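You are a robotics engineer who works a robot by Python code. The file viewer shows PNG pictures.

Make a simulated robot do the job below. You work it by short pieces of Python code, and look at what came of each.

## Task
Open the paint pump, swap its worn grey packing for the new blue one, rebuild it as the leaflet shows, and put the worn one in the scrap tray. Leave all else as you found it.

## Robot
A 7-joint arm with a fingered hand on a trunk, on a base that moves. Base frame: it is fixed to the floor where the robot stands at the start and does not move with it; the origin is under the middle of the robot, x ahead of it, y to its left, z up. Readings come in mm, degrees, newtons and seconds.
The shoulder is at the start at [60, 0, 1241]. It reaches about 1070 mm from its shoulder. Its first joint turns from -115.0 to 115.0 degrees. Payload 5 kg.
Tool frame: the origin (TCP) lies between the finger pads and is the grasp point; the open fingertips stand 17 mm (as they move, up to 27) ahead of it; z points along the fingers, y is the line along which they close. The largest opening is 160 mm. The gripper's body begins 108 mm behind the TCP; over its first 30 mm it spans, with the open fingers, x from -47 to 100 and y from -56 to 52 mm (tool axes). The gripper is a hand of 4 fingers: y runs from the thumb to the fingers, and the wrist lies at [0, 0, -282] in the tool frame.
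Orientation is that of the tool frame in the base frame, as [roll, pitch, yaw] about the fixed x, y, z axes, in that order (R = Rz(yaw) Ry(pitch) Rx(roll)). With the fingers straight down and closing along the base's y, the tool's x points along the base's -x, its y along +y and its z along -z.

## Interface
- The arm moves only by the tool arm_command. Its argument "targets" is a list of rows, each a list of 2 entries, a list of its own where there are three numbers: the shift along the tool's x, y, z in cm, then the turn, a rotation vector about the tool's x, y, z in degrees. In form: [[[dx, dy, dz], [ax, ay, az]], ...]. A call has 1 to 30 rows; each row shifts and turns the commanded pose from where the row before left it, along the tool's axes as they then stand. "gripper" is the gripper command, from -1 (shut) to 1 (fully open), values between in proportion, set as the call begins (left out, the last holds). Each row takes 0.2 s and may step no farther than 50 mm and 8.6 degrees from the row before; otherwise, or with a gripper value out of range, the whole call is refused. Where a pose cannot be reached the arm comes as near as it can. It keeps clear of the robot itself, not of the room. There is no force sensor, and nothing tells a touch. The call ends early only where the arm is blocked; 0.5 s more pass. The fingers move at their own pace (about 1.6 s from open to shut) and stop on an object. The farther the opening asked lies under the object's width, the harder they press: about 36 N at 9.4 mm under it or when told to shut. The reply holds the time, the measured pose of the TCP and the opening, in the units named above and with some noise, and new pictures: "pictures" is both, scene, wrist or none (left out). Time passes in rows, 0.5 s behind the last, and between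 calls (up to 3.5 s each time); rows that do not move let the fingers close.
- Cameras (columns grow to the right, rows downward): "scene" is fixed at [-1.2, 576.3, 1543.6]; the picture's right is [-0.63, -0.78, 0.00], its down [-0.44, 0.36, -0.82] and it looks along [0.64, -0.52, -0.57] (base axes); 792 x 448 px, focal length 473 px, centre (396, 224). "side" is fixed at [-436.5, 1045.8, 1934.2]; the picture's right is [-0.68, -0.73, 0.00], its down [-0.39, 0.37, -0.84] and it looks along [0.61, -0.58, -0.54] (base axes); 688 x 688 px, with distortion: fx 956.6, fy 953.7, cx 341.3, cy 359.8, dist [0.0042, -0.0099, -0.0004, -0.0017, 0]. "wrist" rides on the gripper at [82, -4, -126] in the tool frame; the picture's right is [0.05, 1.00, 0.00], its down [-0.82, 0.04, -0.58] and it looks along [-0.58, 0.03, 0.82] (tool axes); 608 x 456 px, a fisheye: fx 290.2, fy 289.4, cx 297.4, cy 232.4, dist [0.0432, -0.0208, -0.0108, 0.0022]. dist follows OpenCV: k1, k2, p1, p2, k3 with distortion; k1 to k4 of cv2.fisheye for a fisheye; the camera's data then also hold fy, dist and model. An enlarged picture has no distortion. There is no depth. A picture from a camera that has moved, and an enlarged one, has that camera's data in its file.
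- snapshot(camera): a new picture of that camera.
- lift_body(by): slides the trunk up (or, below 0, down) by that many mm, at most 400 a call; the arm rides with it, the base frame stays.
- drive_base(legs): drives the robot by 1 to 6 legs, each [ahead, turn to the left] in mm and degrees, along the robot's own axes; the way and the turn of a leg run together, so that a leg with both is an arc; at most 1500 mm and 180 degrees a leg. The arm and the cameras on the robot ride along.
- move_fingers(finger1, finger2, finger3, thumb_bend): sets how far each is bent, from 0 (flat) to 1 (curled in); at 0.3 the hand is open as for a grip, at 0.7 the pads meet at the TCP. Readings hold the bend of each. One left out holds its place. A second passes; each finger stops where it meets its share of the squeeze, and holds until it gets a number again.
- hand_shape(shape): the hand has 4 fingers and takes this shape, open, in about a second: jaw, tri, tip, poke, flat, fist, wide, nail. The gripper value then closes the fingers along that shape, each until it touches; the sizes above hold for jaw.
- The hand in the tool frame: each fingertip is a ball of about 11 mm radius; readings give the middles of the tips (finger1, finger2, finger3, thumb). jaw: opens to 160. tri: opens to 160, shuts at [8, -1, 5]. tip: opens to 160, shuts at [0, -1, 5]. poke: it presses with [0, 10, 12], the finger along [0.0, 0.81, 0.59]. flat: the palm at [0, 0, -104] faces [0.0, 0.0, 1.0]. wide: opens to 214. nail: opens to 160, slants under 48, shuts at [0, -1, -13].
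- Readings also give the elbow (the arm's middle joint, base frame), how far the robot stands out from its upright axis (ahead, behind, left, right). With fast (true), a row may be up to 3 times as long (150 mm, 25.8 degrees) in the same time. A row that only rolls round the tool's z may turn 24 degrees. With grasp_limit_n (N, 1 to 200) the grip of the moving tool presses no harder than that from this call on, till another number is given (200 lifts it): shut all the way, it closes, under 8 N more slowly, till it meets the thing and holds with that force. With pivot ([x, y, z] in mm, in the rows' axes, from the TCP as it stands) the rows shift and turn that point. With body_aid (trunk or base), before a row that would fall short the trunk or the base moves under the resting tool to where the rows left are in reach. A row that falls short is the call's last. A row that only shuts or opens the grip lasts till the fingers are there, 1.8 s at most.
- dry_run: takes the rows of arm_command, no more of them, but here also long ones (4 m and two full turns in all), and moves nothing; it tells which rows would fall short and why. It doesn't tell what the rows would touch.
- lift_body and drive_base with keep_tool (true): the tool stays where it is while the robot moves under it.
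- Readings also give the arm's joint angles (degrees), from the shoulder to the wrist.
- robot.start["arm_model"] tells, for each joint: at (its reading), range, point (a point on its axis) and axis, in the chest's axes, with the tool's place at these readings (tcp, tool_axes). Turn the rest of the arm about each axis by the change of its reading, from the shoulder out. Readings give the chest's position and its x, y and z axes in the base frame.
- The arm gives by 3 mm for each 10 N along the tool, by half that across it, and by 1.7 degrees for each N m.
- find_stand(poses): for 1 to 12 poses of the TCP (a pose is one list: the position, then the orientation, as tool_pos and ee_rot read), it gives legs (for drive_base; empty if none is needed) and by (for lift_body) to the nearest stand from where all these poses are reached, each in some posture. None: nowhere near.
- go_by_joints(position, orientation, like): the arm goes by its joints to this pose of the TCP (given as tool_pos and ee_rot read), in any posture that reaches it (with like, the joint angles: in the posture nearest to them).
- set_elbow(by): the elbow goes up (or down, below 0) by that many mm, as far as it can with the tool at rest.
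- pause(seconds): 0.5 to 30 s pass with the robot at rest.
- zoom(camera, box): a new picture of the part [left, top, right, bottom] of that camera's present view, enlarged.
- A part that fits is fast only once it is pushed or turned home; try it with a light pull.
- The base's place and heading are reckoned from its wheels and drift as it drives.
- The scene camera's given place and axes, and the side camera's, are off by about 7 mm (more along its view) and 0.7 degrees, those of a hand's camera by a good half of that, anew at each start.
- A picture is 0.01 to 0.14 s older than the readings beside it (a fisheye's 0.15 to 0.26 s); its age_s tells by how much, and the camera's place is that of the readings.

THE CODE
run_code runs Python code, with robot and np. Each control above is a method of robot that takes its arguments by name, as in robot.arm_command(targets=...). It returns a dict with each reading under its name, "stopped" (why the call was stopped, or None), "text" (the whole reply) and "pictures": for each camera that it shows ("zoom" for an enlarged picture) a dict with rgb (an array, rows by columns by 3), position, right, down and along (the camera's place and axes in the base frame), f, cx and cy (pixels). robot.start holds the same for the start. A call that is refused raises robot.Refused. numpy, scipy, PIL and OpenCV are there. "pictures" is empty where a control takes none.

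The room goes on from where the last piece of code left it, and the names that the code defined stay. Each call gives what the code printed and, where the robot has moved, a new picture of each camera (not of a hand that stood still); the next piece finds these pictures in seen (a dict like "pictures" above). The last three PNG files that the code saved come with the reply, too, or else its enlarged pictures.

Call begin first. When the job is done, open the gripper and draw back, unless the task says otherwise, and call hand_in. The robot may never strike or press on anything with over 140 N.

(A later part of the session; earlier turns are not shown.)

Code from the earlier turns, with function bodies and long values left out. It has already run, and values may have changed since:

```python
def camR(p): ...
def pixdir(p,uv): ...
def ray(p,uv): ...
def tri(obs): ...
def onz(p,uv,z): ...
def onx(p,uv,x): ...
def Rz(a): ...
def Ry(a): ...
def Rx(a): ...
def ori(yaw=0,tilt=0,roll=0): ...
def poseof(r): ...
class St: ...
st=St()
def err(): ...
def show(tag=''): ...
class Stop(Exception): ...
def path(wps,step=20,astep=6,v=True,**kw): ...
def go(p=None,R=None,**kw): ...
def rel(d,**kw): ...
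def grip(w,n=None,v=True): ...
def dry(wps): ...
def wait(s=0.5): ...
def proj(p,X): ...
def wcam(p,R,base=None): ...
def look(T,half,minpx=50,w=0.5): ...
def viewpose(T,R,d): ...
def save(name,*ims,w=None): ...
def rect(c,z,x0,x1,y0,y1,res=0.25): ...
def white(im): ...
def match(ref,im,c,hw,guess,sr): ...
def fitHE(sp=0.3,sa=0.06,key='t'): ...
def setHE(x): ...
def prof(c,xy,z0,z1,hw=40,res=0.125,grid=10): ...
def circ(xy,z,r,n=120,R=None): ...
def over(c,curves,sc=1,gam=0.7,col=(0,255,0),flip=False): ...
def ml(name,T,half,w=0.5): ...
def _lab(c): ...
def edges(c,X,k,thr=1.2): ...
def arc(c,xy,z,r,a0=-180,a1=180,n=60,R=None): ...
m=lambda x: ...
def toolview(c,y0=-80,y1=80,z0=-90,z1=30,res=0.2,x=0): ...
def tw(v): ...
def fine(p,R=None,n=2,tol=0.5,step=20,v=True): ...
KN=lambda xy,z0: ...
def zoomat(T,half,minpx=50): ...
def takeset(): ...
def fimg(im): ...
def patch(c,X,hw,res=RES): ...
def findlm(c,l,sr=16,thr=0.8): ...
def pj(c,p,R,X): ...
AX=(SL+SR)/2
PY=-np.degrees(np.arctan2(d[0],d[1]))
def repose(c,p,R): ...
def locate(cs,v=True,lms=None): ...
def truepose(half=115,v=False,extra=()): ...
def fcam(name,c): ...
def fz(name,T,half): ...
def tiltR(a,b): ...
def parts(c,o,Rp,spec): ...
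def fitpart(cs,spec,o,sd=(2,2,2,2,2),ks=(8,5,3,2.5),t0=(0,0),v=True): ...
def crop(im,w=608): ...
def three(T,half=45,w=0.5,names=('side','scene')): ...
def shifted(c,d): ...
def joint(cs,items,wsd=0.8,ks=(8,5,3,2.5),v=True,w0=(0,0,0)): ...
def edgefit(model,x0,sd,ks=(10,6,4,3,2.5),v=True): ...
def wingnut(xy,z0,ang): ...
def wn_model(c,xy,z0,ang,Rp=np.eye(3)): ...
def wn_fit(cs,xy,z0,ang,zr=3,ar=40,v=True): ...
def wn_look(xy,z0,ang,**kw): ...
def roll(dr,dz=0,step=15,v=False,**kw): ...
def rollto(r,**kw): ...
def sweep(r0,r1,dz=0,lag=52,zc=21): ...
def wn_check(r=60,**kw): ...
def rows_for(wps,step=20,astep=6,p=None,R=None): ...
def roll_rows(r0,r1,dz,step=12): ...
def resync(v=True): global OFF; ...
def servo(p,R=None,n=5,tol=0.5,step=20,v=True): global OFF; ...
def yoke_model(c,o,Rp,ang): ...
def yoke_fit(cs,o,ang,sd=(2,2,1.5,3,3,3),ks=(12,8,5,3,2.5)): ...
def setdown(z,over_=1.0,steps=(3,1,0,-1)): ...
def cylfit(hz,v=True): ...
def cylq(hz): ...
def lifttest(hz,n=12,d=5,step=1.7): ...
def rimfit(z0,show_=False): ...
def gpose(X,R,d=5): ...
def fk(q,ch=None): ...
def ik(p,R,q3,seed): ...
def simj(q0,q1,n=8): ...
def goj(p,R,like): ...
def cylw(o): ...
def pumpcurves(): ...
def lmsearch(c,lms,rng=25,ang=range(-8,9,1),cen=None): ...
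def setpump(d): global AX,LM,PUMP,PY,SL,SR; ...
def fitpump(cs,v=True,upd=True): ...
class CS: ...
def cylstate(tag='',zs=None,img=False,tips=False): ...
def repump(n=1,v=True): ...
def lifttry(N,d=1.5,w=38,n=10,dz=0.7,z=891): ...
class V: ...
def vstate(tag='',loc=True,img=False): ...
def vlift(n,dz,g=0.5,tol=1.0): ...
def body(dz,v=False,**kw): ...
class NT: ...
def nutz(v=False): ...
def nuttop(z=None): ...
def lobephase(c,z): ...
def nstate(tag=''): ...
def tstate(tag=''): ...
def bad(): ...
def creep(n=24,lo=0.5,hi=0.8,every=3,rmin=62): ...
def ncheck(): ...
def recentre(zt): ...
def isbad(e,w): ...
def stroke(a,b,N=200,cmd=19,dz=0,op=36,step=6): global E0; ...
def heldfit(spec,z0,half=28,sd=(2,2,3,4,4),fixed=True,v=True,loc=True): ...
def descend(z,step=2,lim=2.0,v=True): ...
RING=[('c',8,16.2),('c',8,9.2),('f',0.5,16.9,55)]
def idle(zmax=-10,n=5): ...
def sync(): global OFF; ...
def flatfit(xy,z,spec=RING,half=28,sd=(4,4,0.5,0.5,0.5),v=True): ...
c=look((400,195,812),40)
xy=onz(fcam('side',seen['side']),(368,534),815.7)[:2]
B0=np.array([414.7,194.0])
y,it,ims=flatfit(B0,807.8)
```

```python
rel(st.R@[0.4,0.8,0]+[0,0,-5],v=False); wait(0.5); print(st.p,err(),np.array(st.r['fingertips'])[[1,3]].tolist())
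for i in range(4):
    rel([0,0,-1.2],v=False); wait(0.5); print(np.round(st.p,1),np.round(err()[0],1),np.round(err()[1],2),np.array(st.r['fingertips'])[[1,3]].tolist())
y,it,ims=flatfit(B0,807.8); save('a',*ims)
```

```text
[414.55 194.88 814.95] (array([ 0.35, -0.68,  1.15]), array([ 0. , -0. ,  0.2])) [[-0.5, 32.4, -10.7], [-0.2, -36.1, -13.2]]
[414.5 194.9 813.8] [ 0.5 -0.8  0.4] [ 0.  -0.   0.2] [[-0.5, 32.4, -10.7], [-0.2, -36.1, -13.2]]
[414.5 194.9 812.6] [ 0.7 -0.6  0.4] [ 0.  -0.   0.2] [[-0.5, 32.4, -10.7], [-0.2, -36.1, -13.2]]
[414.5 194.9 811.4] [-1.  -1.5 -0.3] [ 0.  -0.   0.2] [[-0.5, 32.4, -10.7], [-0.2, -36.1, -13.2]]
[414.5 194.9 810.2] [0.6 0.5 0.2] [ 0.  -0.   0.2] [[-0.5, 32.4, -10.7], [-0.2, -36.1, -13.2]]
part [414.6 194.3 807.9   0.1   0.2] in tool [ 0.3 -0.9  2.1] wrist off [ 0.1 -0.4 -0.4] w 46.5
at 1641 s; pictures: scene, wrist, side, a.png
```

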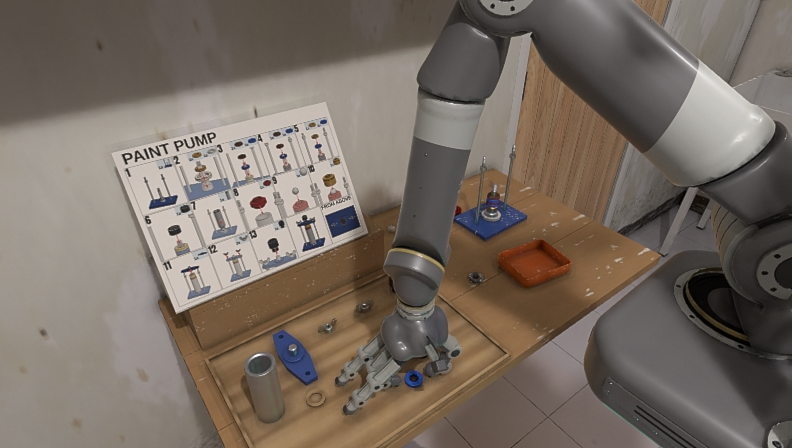

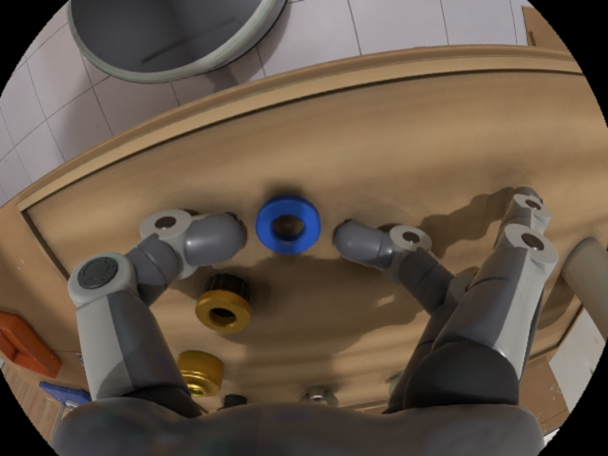

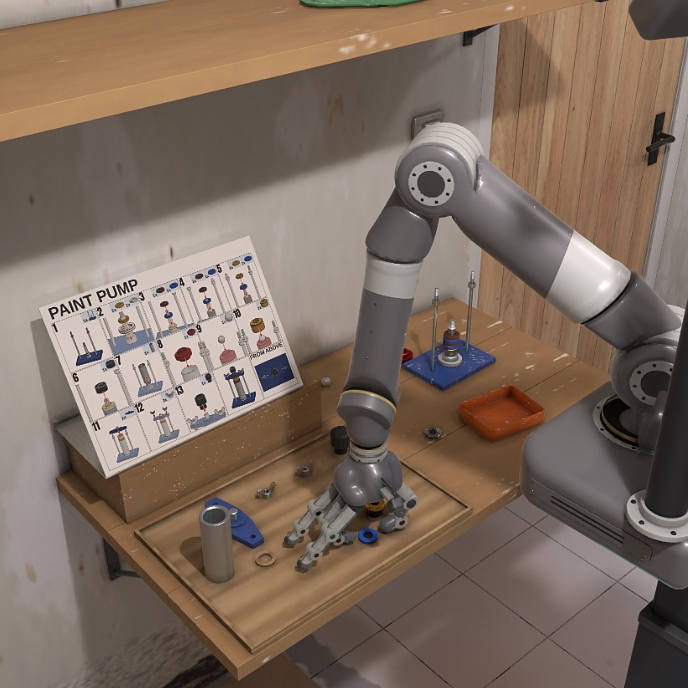

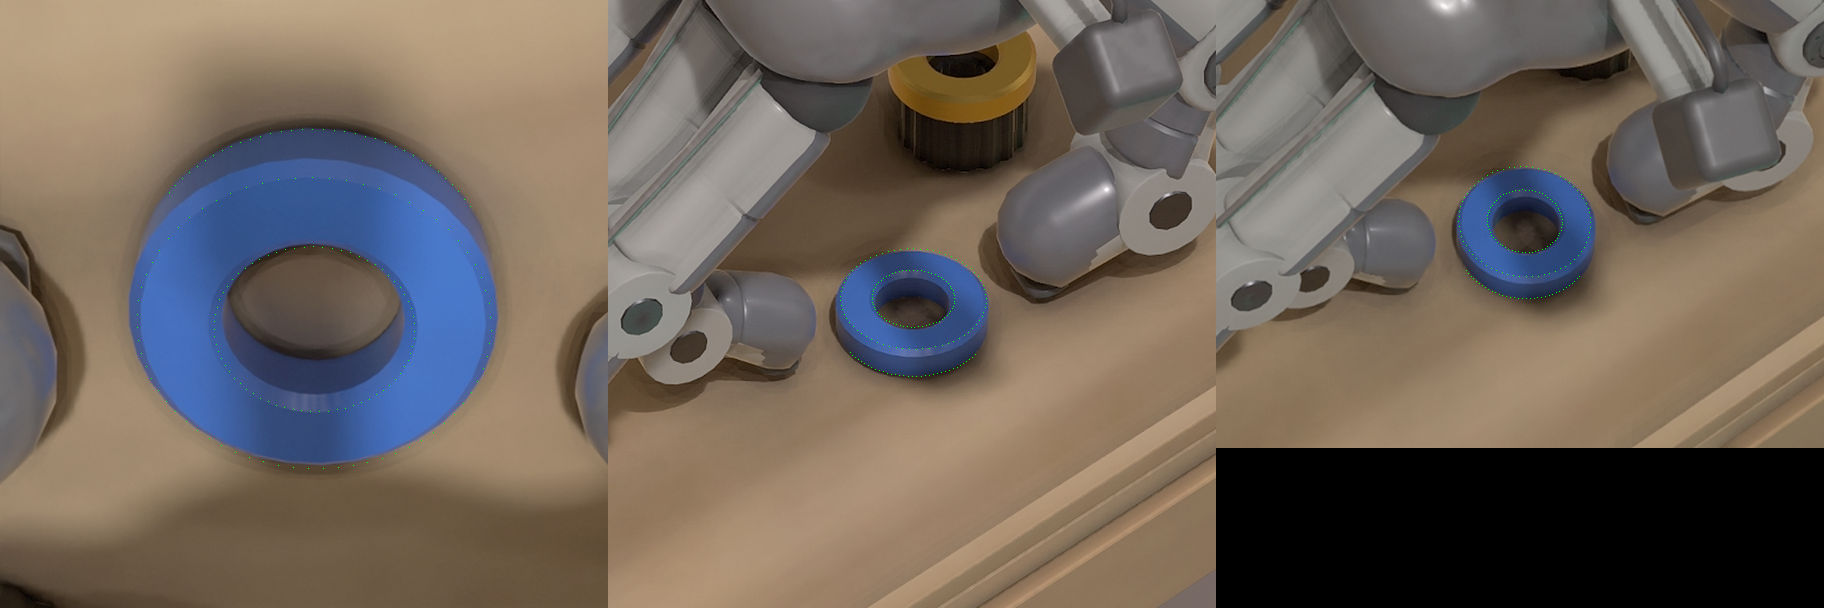

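```python
t0=np.array(st.r['fingertips'])[[1,3]]
for i in range(4):
    rel([0,0,-1.0],v=False); wait(0.5); t=np.array(st.r['fingertips'])[[1,3]]; print(np.round(st.p,1),np.round(err()[0],1),np.round(err()[1],2),t.tolist())
    if np.abs(t-t0).max()>0.25 or abs(err()[1][0])>0.12: break
grip(0,5); wait(0.5); print(st.r['width'],st.r['fingertips'])
rel([0,0,32],step=8); print(st.r['fingertips'])
y,it,ims=heldfit(RING,3,loc=False); save('a',*ims)
```

```text
[414.5 194.9 809.2] [ 0.8  1.  -0.6] [ 0.  -0.   0.2] [[-0.5, 32.4, -10.7], [-0.2, -36.1, -13.2]]
[414.5 194.9 808.2] [0.8 1.  0.4] [ 0.  -0.   0.2] [[-0.5, 32.4, -10.7], [-0.2, -36.1, -13.2]]
[414.5 194.9 807.2] [1.4 0.8 1.5] [ 0.  -0.   0.2] [[-0.5, 32.4, -10.7], [-0.2, -36.1, -13.2]]
[414.5 194.9 806.2] [0.6 0.1 0.5] [ 0.  -0.   0.2] [[-0.1, 32.8, -12.2], [-0.2, -36.1, -13.2]]
grip 0 -> 33.9 [[0.4, 26.1, -12.1], [-0.9, -29.8, -12.6]] [0.55 0.12 0.45]
26.3 [[30.3, 121.5, -12.2], [0.1, 21.8, -12.3], [-30.3, 122.0, -12.6], [-0.1, -28.6, -13.8]]
 pos [413.9 195.2 840.3] e [-0.65  0.32  2.15] a [-0.03 -0.09  0.2 ] w 22.3 q [-28, 43, 0, 126, -5, 12, -43] elb [319, 141, 1498] 
[[30.2, 100.0, 1.9], [-0.6, 21.2, -10.6], [-29.4, 100.2, 1.8], [-0.1, -26.8, -13.3]]
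part [413.2 193.7 836.2   0.2   2.3] in tool [ 0.8 -1.9  3.8] wrist off [ 0.5  0.1 -0.1] w 22.3
at 1648 s; pictures: scene, wrist, side, a.png
```

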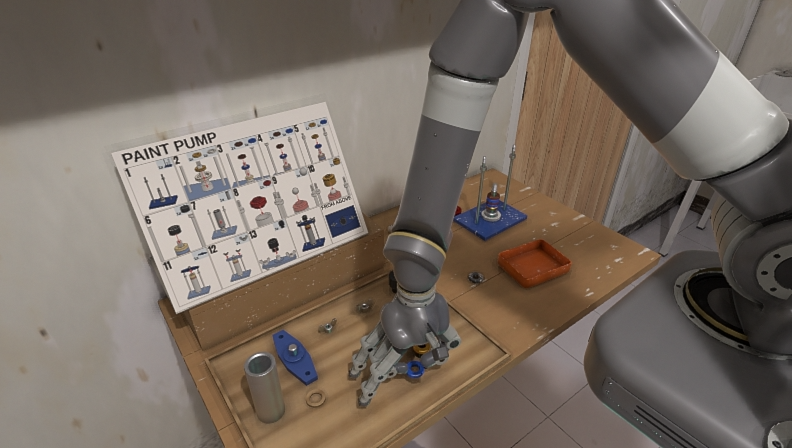

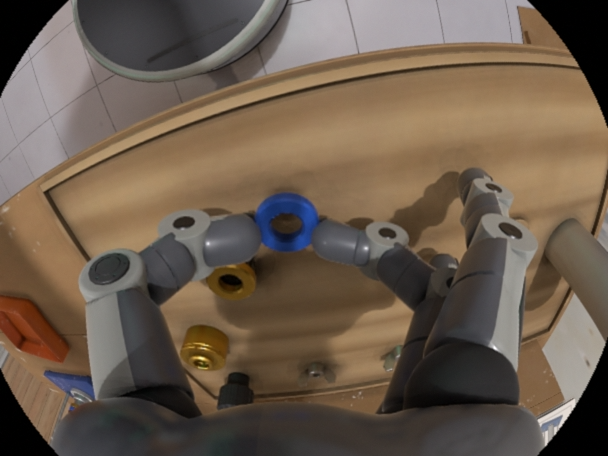

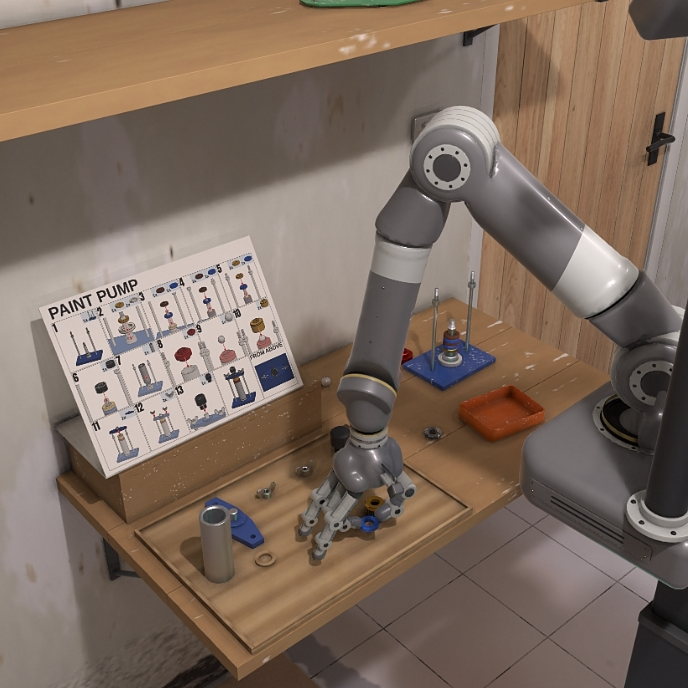

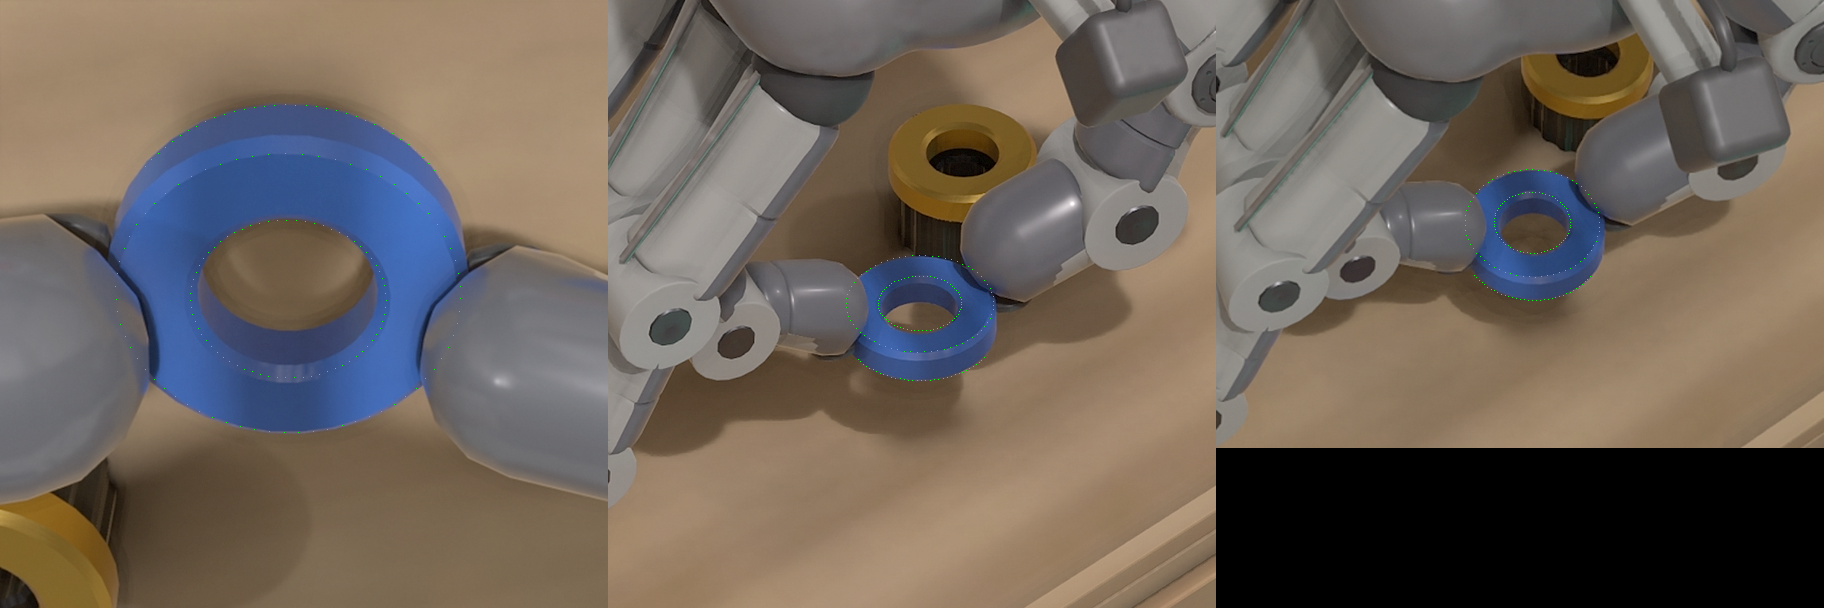

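```python
R80=ori(PY,0,80)
wps=[([430,180,900],None),([500,-50,980],ori(0,0,60)),([600,-290,1040],R80),([*AX,1040],R80)]
dry(wps)
print(st.r.get('chest'), {k:v for k,v in st.r.items() if k not in ('text','pictures')})
```

```text
every row is in reach
fingertips at the last pose, as now bent (base frame): [[778.0, -274.0, 1038.0], [705.0, -316.0, 1051.0], [787.0, -334.0, 1038.0], [657.0, -323.0, 1053.0]]
None {'stopped': None, 'time': 1648.2, 'tool_pos': [414.0, 195.1, 840.1], 'ee_rot': [180.0, 0.0, 160.2], 'width': 22.3, 'shape': 'nail', 'bend': [0.23, 0.7, 0.23, 0.53], 'fingertips': [[30.2, 100.0, 1.9], [-0.6, 21.2, -10.6], [-29.4, 100.2, 1.8], [-0.1, -26.8, -13.3]], 'joint angles': [-28.4, 43.3, 0.4, 126.2, -4.6, 12.1, -43.0], 'elbow': [319.1, 141.2, 1497.9], 'trunk travel left (down, up)': [-855.0, 135.0], 'robot x, y, heading': [-1.9, -1.2, -0.1], 'stands out': [492.0, 302.0, 345.0, 345.0], 'chest position': [0.1, 0.8, 1245.9], 'chest axes': [[1.0, 0.0, -0.0001], [0.0, 1.0, -0.0002], [0.0001, 0.0002, 1.0]]}
at 1648 s; pictures: scene, wrist, side
```

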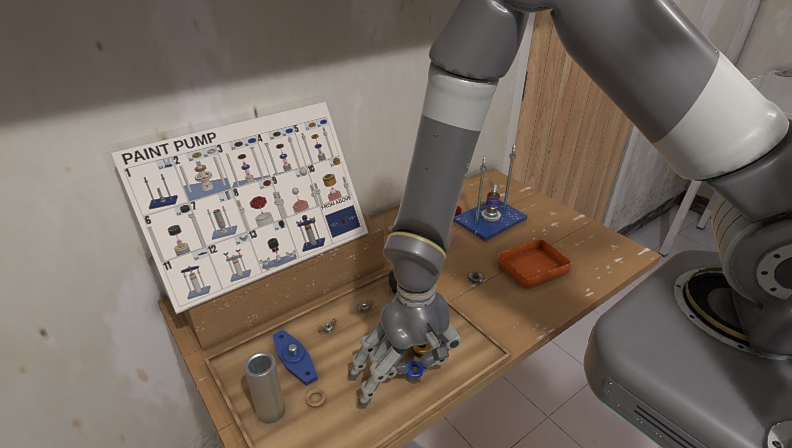

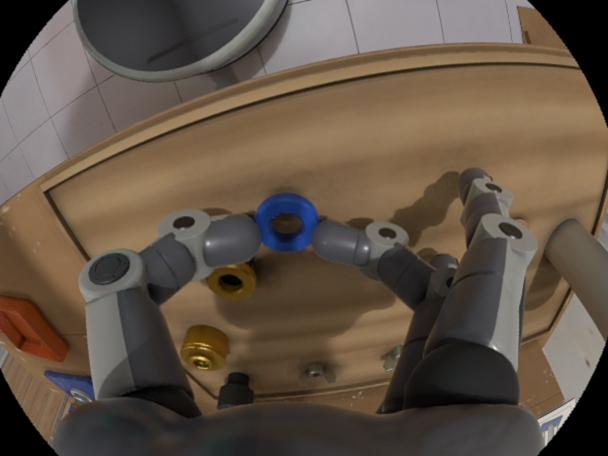

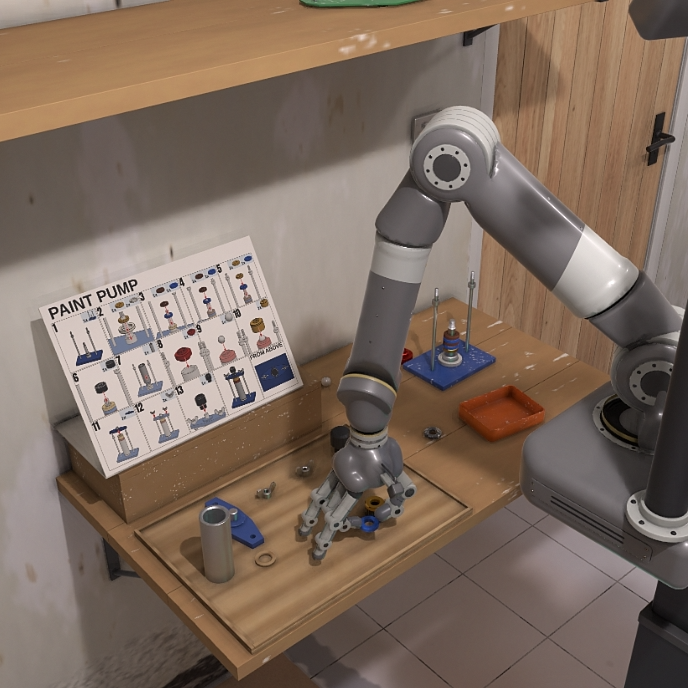

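```python
path(wps[:2],step=25); path(wps[2:],step=25); st.roll=80
go([*AX,965],step=12)
repump(1); print(AX,PY)
y,it,ims=heldfit(RING,3.8); save('a',*ims)
```

```text
pos [502.  -49.9 980.5] e [2.   0.15 0.55] a [ 0.01 -0.22 -0.3 ] w 22.1 q [-1, 26, -9, 123, -2, 36, -52] elb [268, 0, 1575] 
 pos [ 683.5 -319.6 1040.9] e [-0.15 -0.6   0.95] a [ 0.01 -0.1  -0.08] w 22.1 q [19, 52, -15, 64, -8, 77, -64] elb [366, -117, 1451] 
 pos [ 684.  -319.7  964.4] e [ 0.35 -0.7  -0.55] a [ 0.01 -0.1   0.02] w 22.1 q [20, 58, -14, 65, -5, 68, -62] elb [384, -124, 1419] 
pump [ 10.71 -22.65   1.29] n 34 res 0.03 tool dz [0.77]
[ 682.95 -318.97] -1.2998122413624877
part [ 681.5 -318.5  962.7    1.7    1.1] in tool [ 1.2 -2.3  2.5] wrist off [ 0.1  0.  -0. ] w 22.1
at 1658 s; pictures: scene, wrist, side, a.png
```

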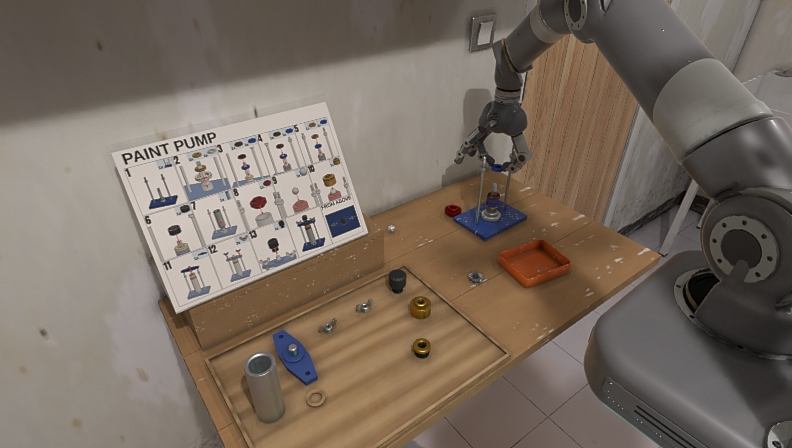

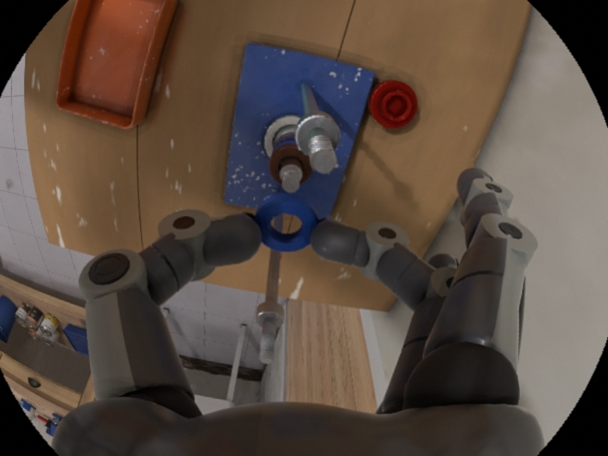

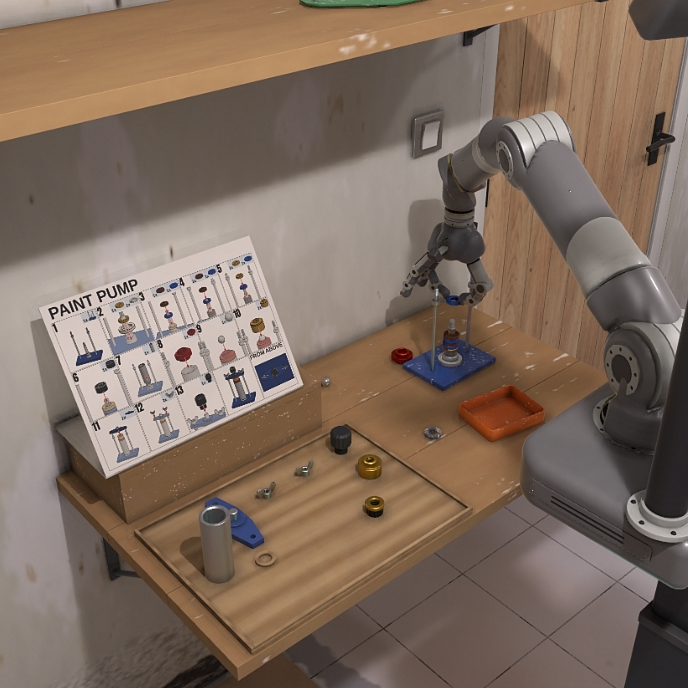

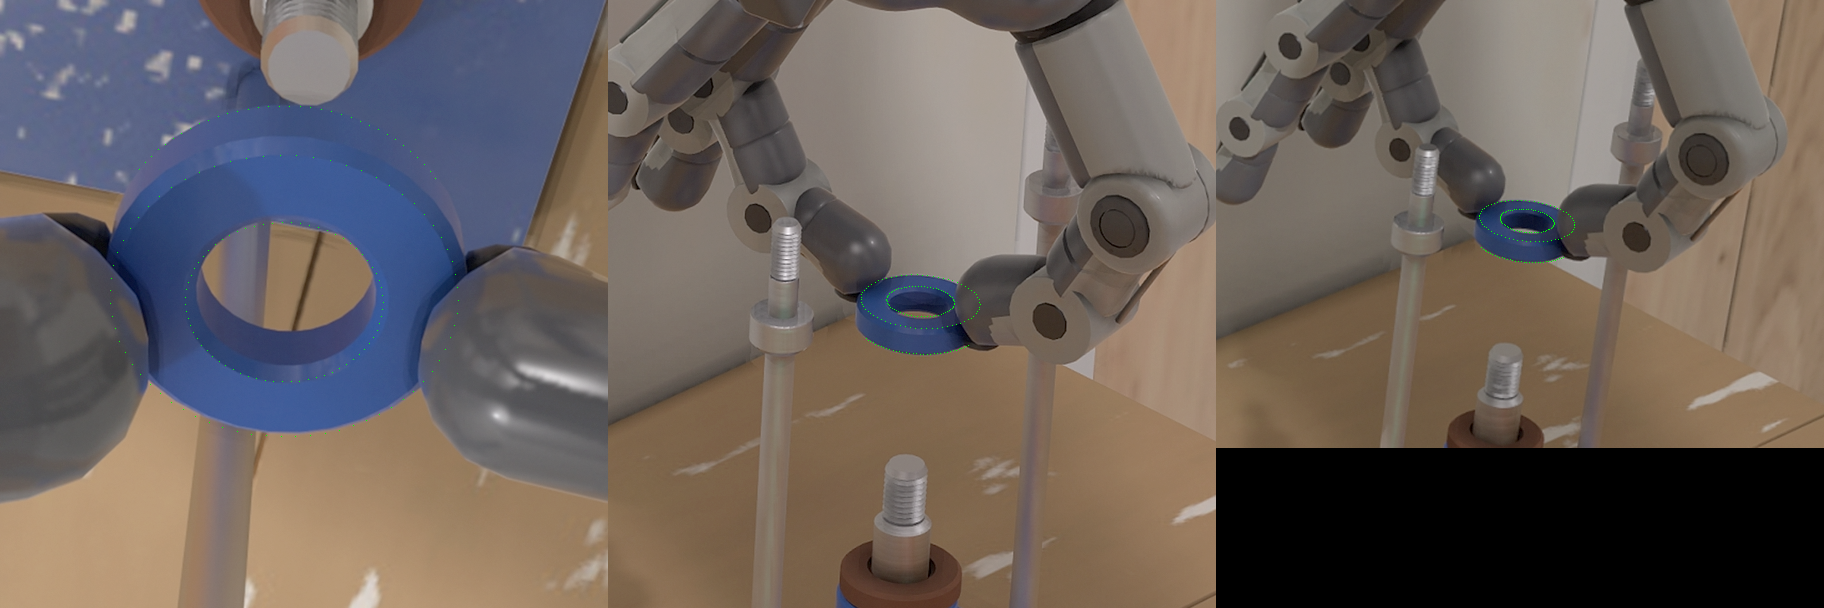

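```python
IT=np.array([1.0,-2.0,3.5])
def tcp_for(o,it=None): return np.array(o,float)-st.R@(IT if it is None else it)
q,Q,cs=servo(tcp_for([*AX,923]),step=8)
y,it,ims=heldfit(RING,3.5); save('a',*ims); print(y[:2]-AX)
c1=fz('side',np.r_[AX,915],30); c2=fz('scene',np.r_[AX,915],30)
save('b',prof(c1,AX,880,945,hw=28,res=0.1),prof(c2,AX,880,945,hw=28,res=0.1))
```

```text
servo err [ 0.19 -0.16  0.4 ] OFF [0.33 0.43 0.68] it 2
part [ 682.8 -319.1  924.3    2.4   -1.7] in tool [ 1.2 -2.4  2.8] wrist off [-0.1 -0.2  0.1] w 22.6
[-0.18 -0.16]
at 1662 s; pictures: scene, wrist, side, a.png, b.png
```

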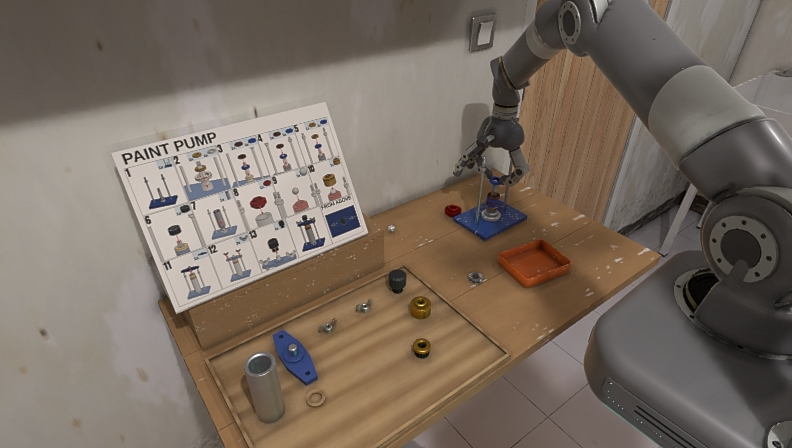

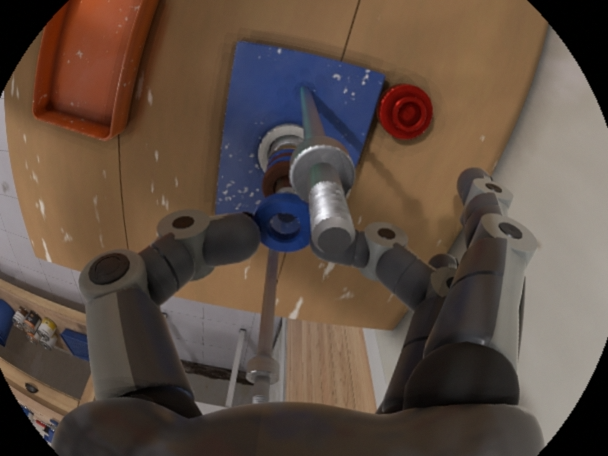

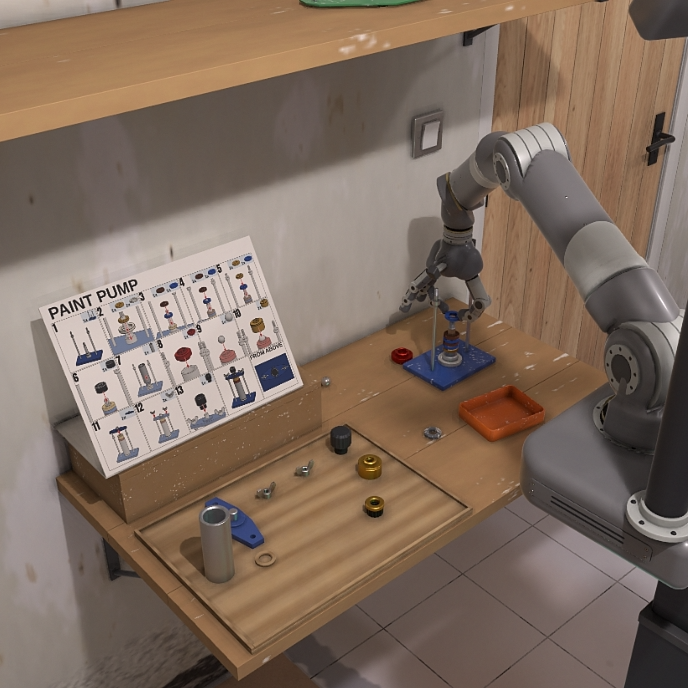

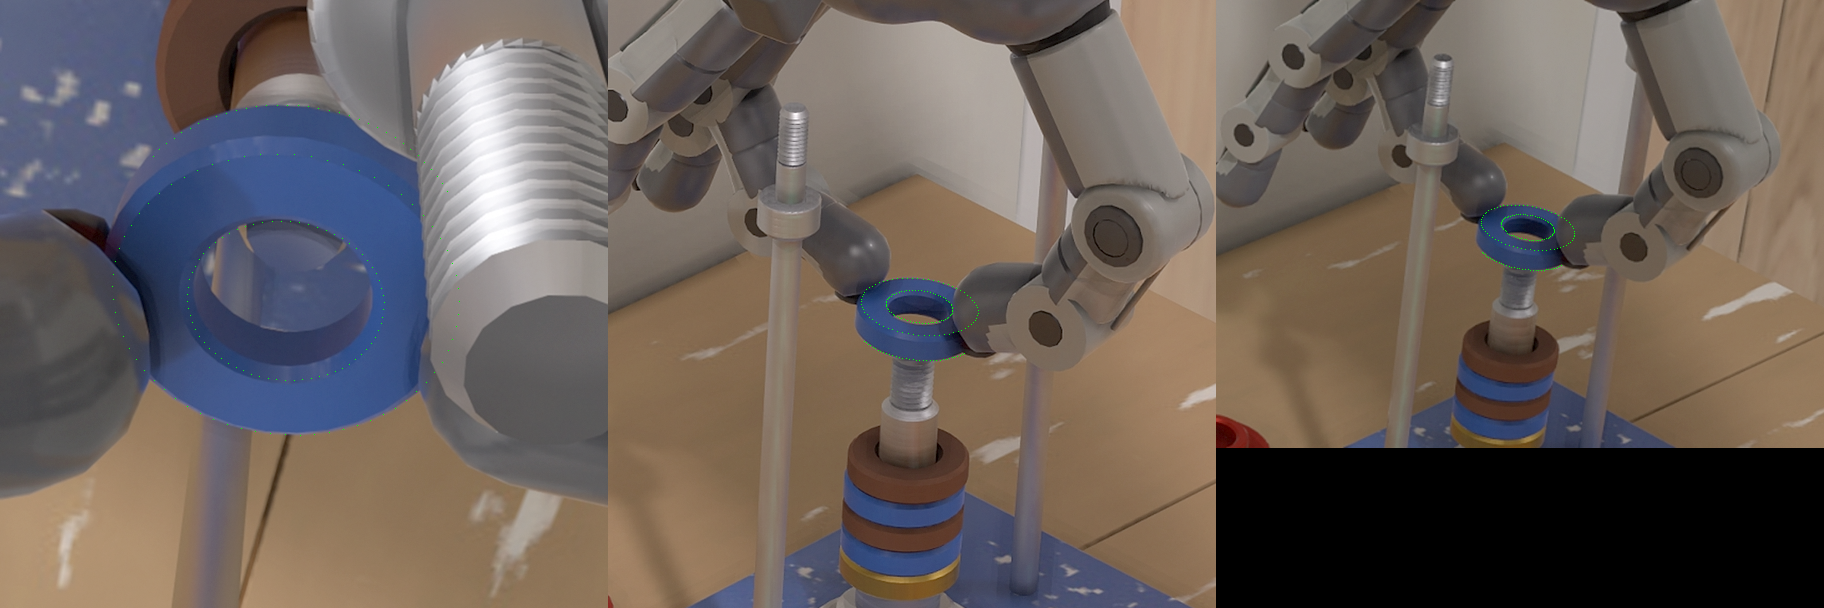

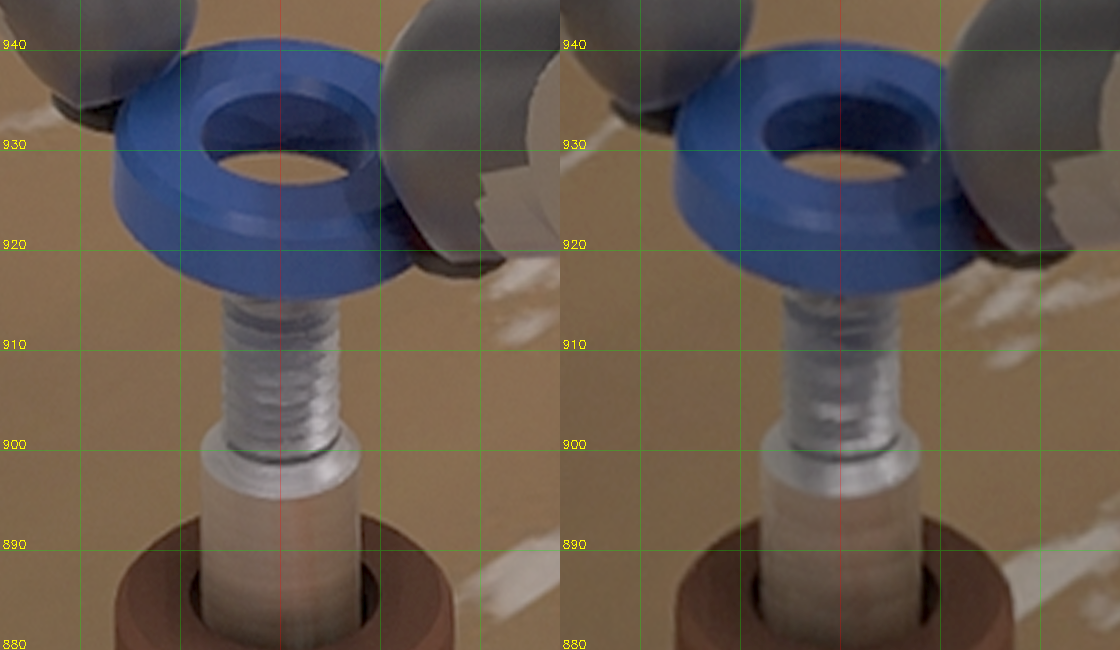

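```python
def lower(z,xy,step=3,lim=2.0,v=True):
    q,Q,cs=truepose(); e0=q-st.p; xy=np.array(xy[:2])
    while q[2]>z+0.6:
        d=np.clip(-(q[:2]-xy)*0.5,-0.5,0.5)*(np.abs(q[:2]-xy)>0.45)
        rel((d[0],d[1],-min(step,q[2]-z)),v=False); q,Q,cs=truepose(); e=q-st.p-e0
        if v: print('down',np.round(q-[*xy,0],1),np.round(e,1),np.round(err()[1],2),st.r['width'])
        if e[2]>lim or np.hypot(*e[:2])>2.5: print('TOUCH?'); return False
    return True
def sideprofs(z0,z1,hw=28,res=0.1,xy=None):
    xy=AX if xy is None else np.array(xy); h=max(30,(z1-z0)*0.6)
    return [prof(fz(n,np.r_[xy,(z0+z1)/2],h),xy,z0,z1,hw=hw,res=res) for n in ('side','scene')]
IT=np.array([1.1,-2.3,3.0]); T=tcp_for([*AX,0])
ok=lower(905.5,T,step=7)
if ok: ok=lower(889,T,step=3)
save('b',*sideprofs(860,925))
```

```text
down [ -0.2  -0.6 920. ] [-0.2 -0.5  0. ] [ 0.03 -0.2   0.02] 22.4
down [ -0.9   0.1 912.4] [-0.8 -0.1 -0.6] [ 0.03 -0.2   0.02] 22.4
down [ -0.1  -0.6 905.6] [-0.5 -0.7 -0.5] [ 0.03 -0.2   0.02] 21.4
down [ -0.9   0.  902.6] [-0.6  0.3 -0.1] [ 0.03 -0.2   0.02] 21.4
down [ -0.1  -0.5 900.1] [-0.3 -0.2  0.4] [ 0.03 -0.2   0.02] 21.1
down [  0.3  -0.3 896.8] [ 0.1 -0.3  0. ] [ 0.03 -0.2   0.02] 21.1
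down [  0.4  -0.2 893.4] [ 0.3 -0.2 -0.4] [ 0.03 -0.2   0.02] 22.2
down [  0.5  -0.3 890.3] [ 0.4 -0.3 -0.5] [ 0.03 -0.2   0.02] 22.5
down [  0.5  -0.4 889.2] [ 0.6 -0.3 -0.3] [ 0.03 -0.2   0.02] 22.5
at 1672 s; pictures: scene, wrist, side, b.png
```

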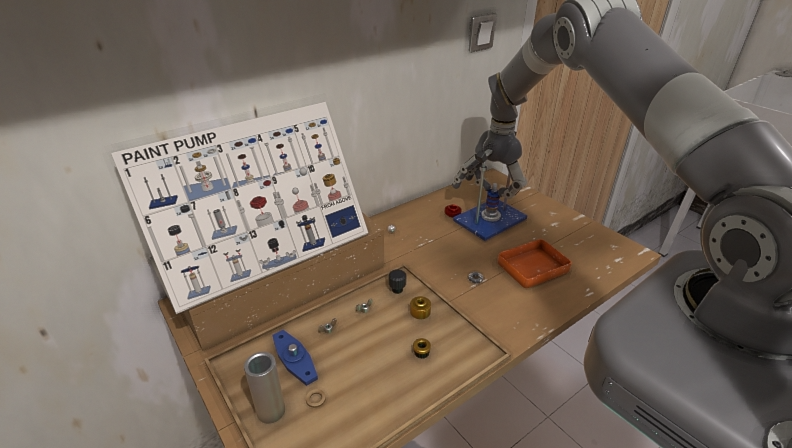

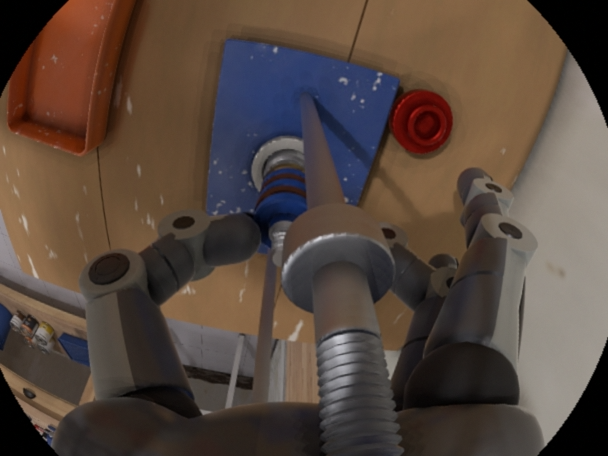

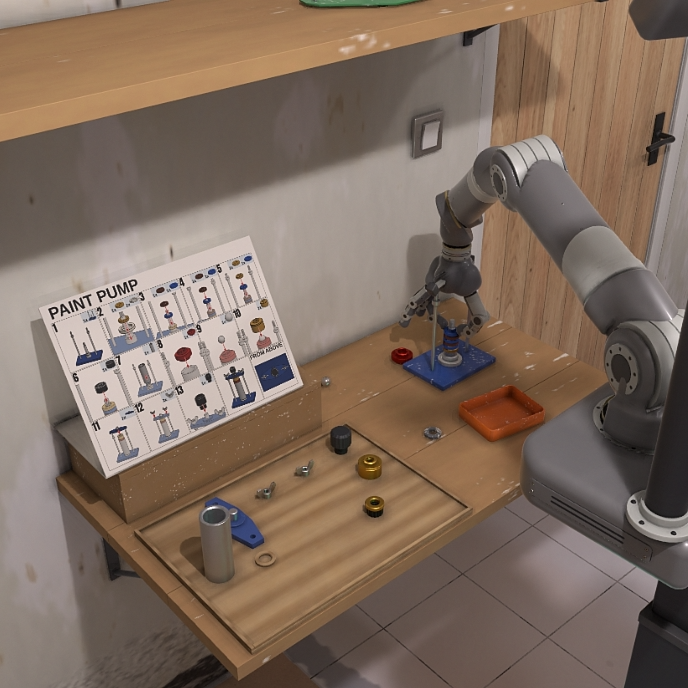

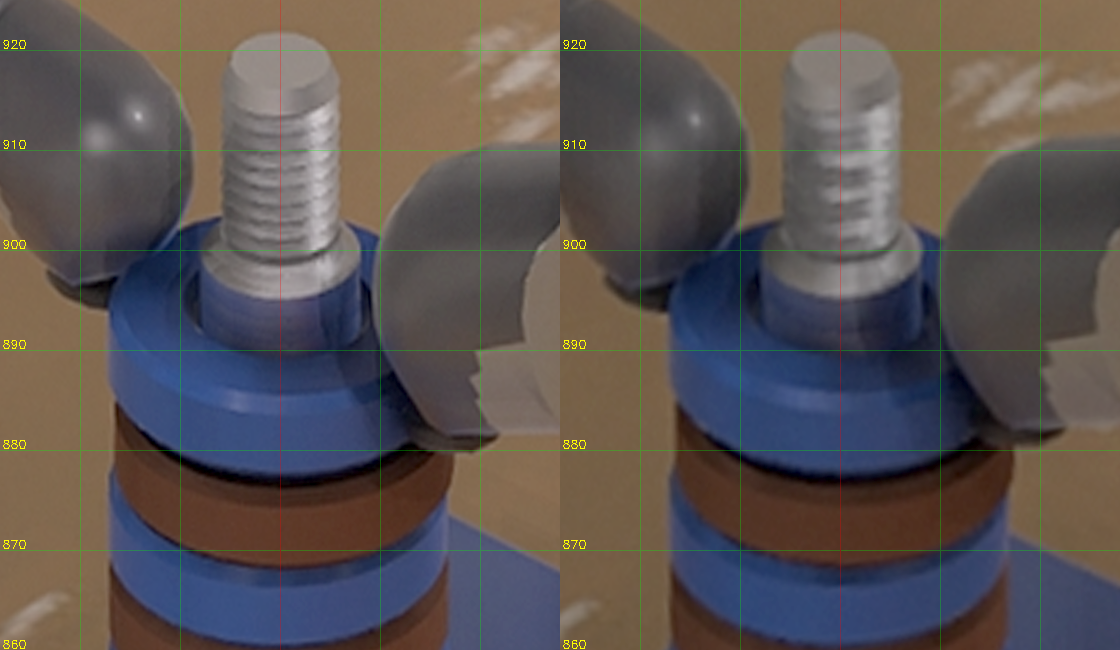

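```python
rel([0,0,-0.7],v=False); grip(44); wait(0.5)
go(st.p+[0,0,70],step=12)
save('b',*sideprofs(850,925))
repump(1)
```

```text
grip 44 -> 46.8 [[0.3, 33.4, -11.5], [-0.8, -35.5, -13.1]] [-0.1  -0.6   0.65]
 pos [ 683.8 -319.6  958.3] e [-1.3   0.3   0.65] a [-0.07 -0.21  0.02] w 42.0 q [19, 58, -15, 65, -4, 68, -62] elb [388, -124, 1410] 
pump [  9.24 -22.43   1.3 ] n 35 res 0.04 tool dz [1.11]
at 1677 s; pictures: scene, wrist, side, b.png
```

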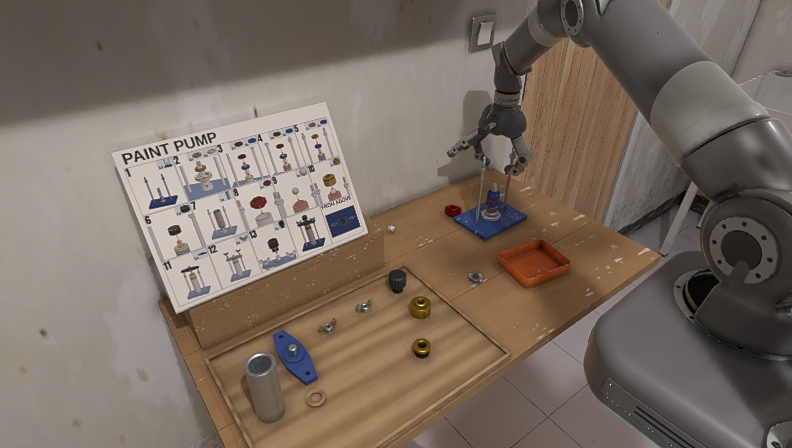

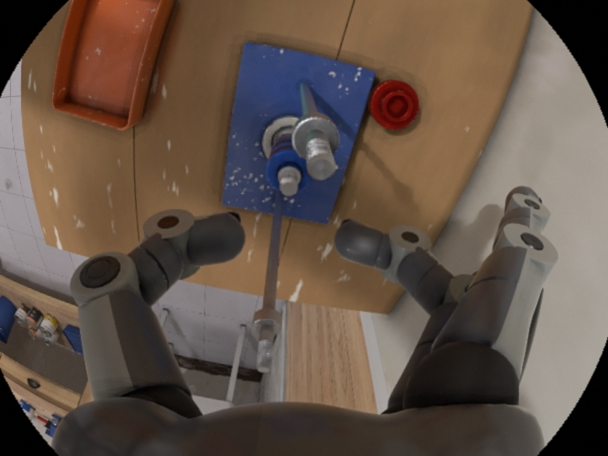

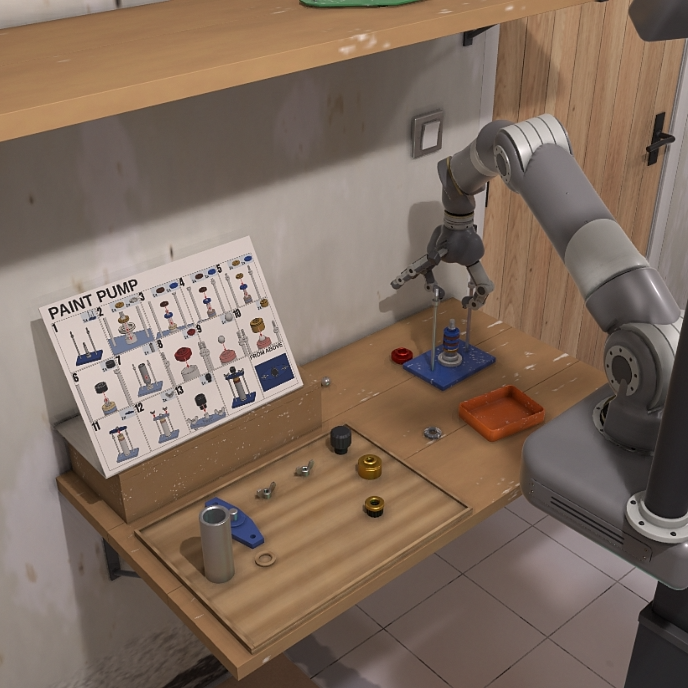

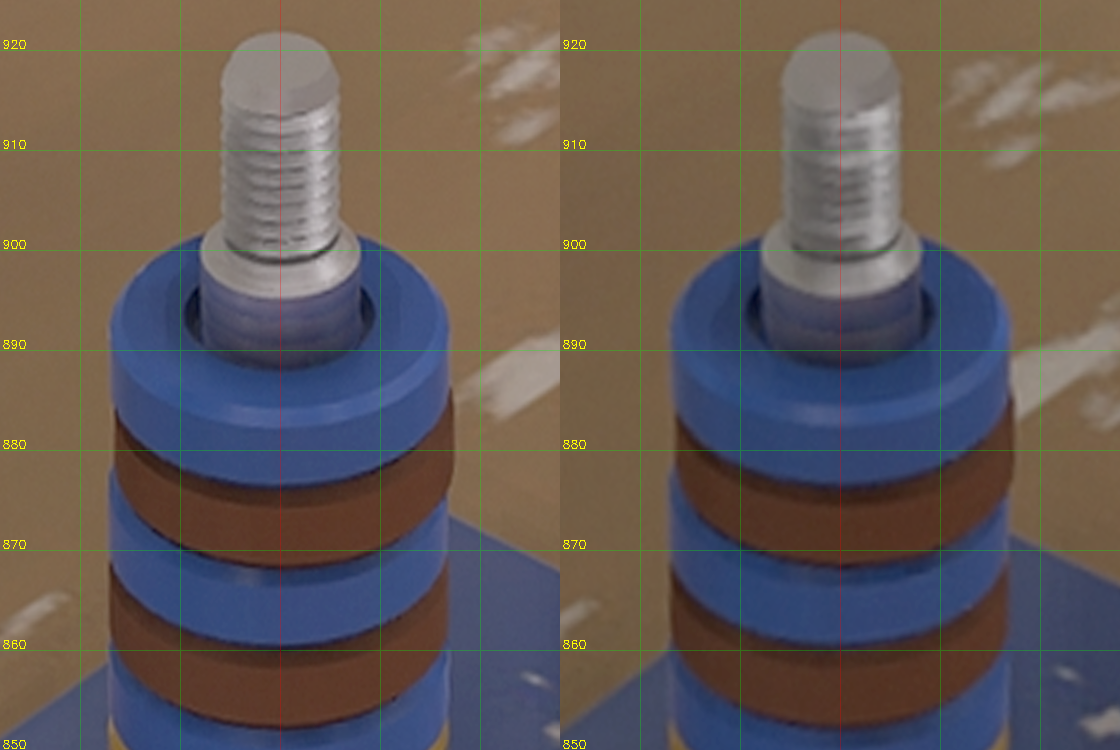

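```python
setpump(np.array([10.71,-22.65,1.29])); print(AX)
R90=ori(0,0,90)
path([([*AX,1040],None),([560,-250,1020],None),([453,0,930],R90),([453.1,140.5,870],R90)],step=25); st.roll=90
grip(46,4)
go([453.1,140.5,845],step=10)
y,it,ims=flatfit((453.1,140.5),823.8); save('a',*ims)
```

```text
[ 682.95 -318.98]
 pos [452.4 139.6 869.2] e [-0.66 -0.9  -0.75] a [-0.2  0.1 -0.1] w 42.0 q [-29, 40, -10, 125, 18, 19, -6] elb [305, 131, 1519] 
grip 46 -> 42.5 [[0.6, 32.7, -11.2], [-0.8, -35.5, -13.1]] [-0.66 -1.   -0.65]
 pos [452.6 139.6 845.4] e [-0.46 -0.9   0.45] a [-0.1  0.1 -0.1] w 47.3 q [-27, 43, -8, 124, 20, 16, -6] elb [326, 129, 1501] 
part [453.4 140.2 824.    0.1   0.1] in tool [ 0.5 -0.1 21.2] wrist off [ 1.   0.1 -0.3] w 47.3
at 1685 s; pictures: scene, wrist, side, a.png
```

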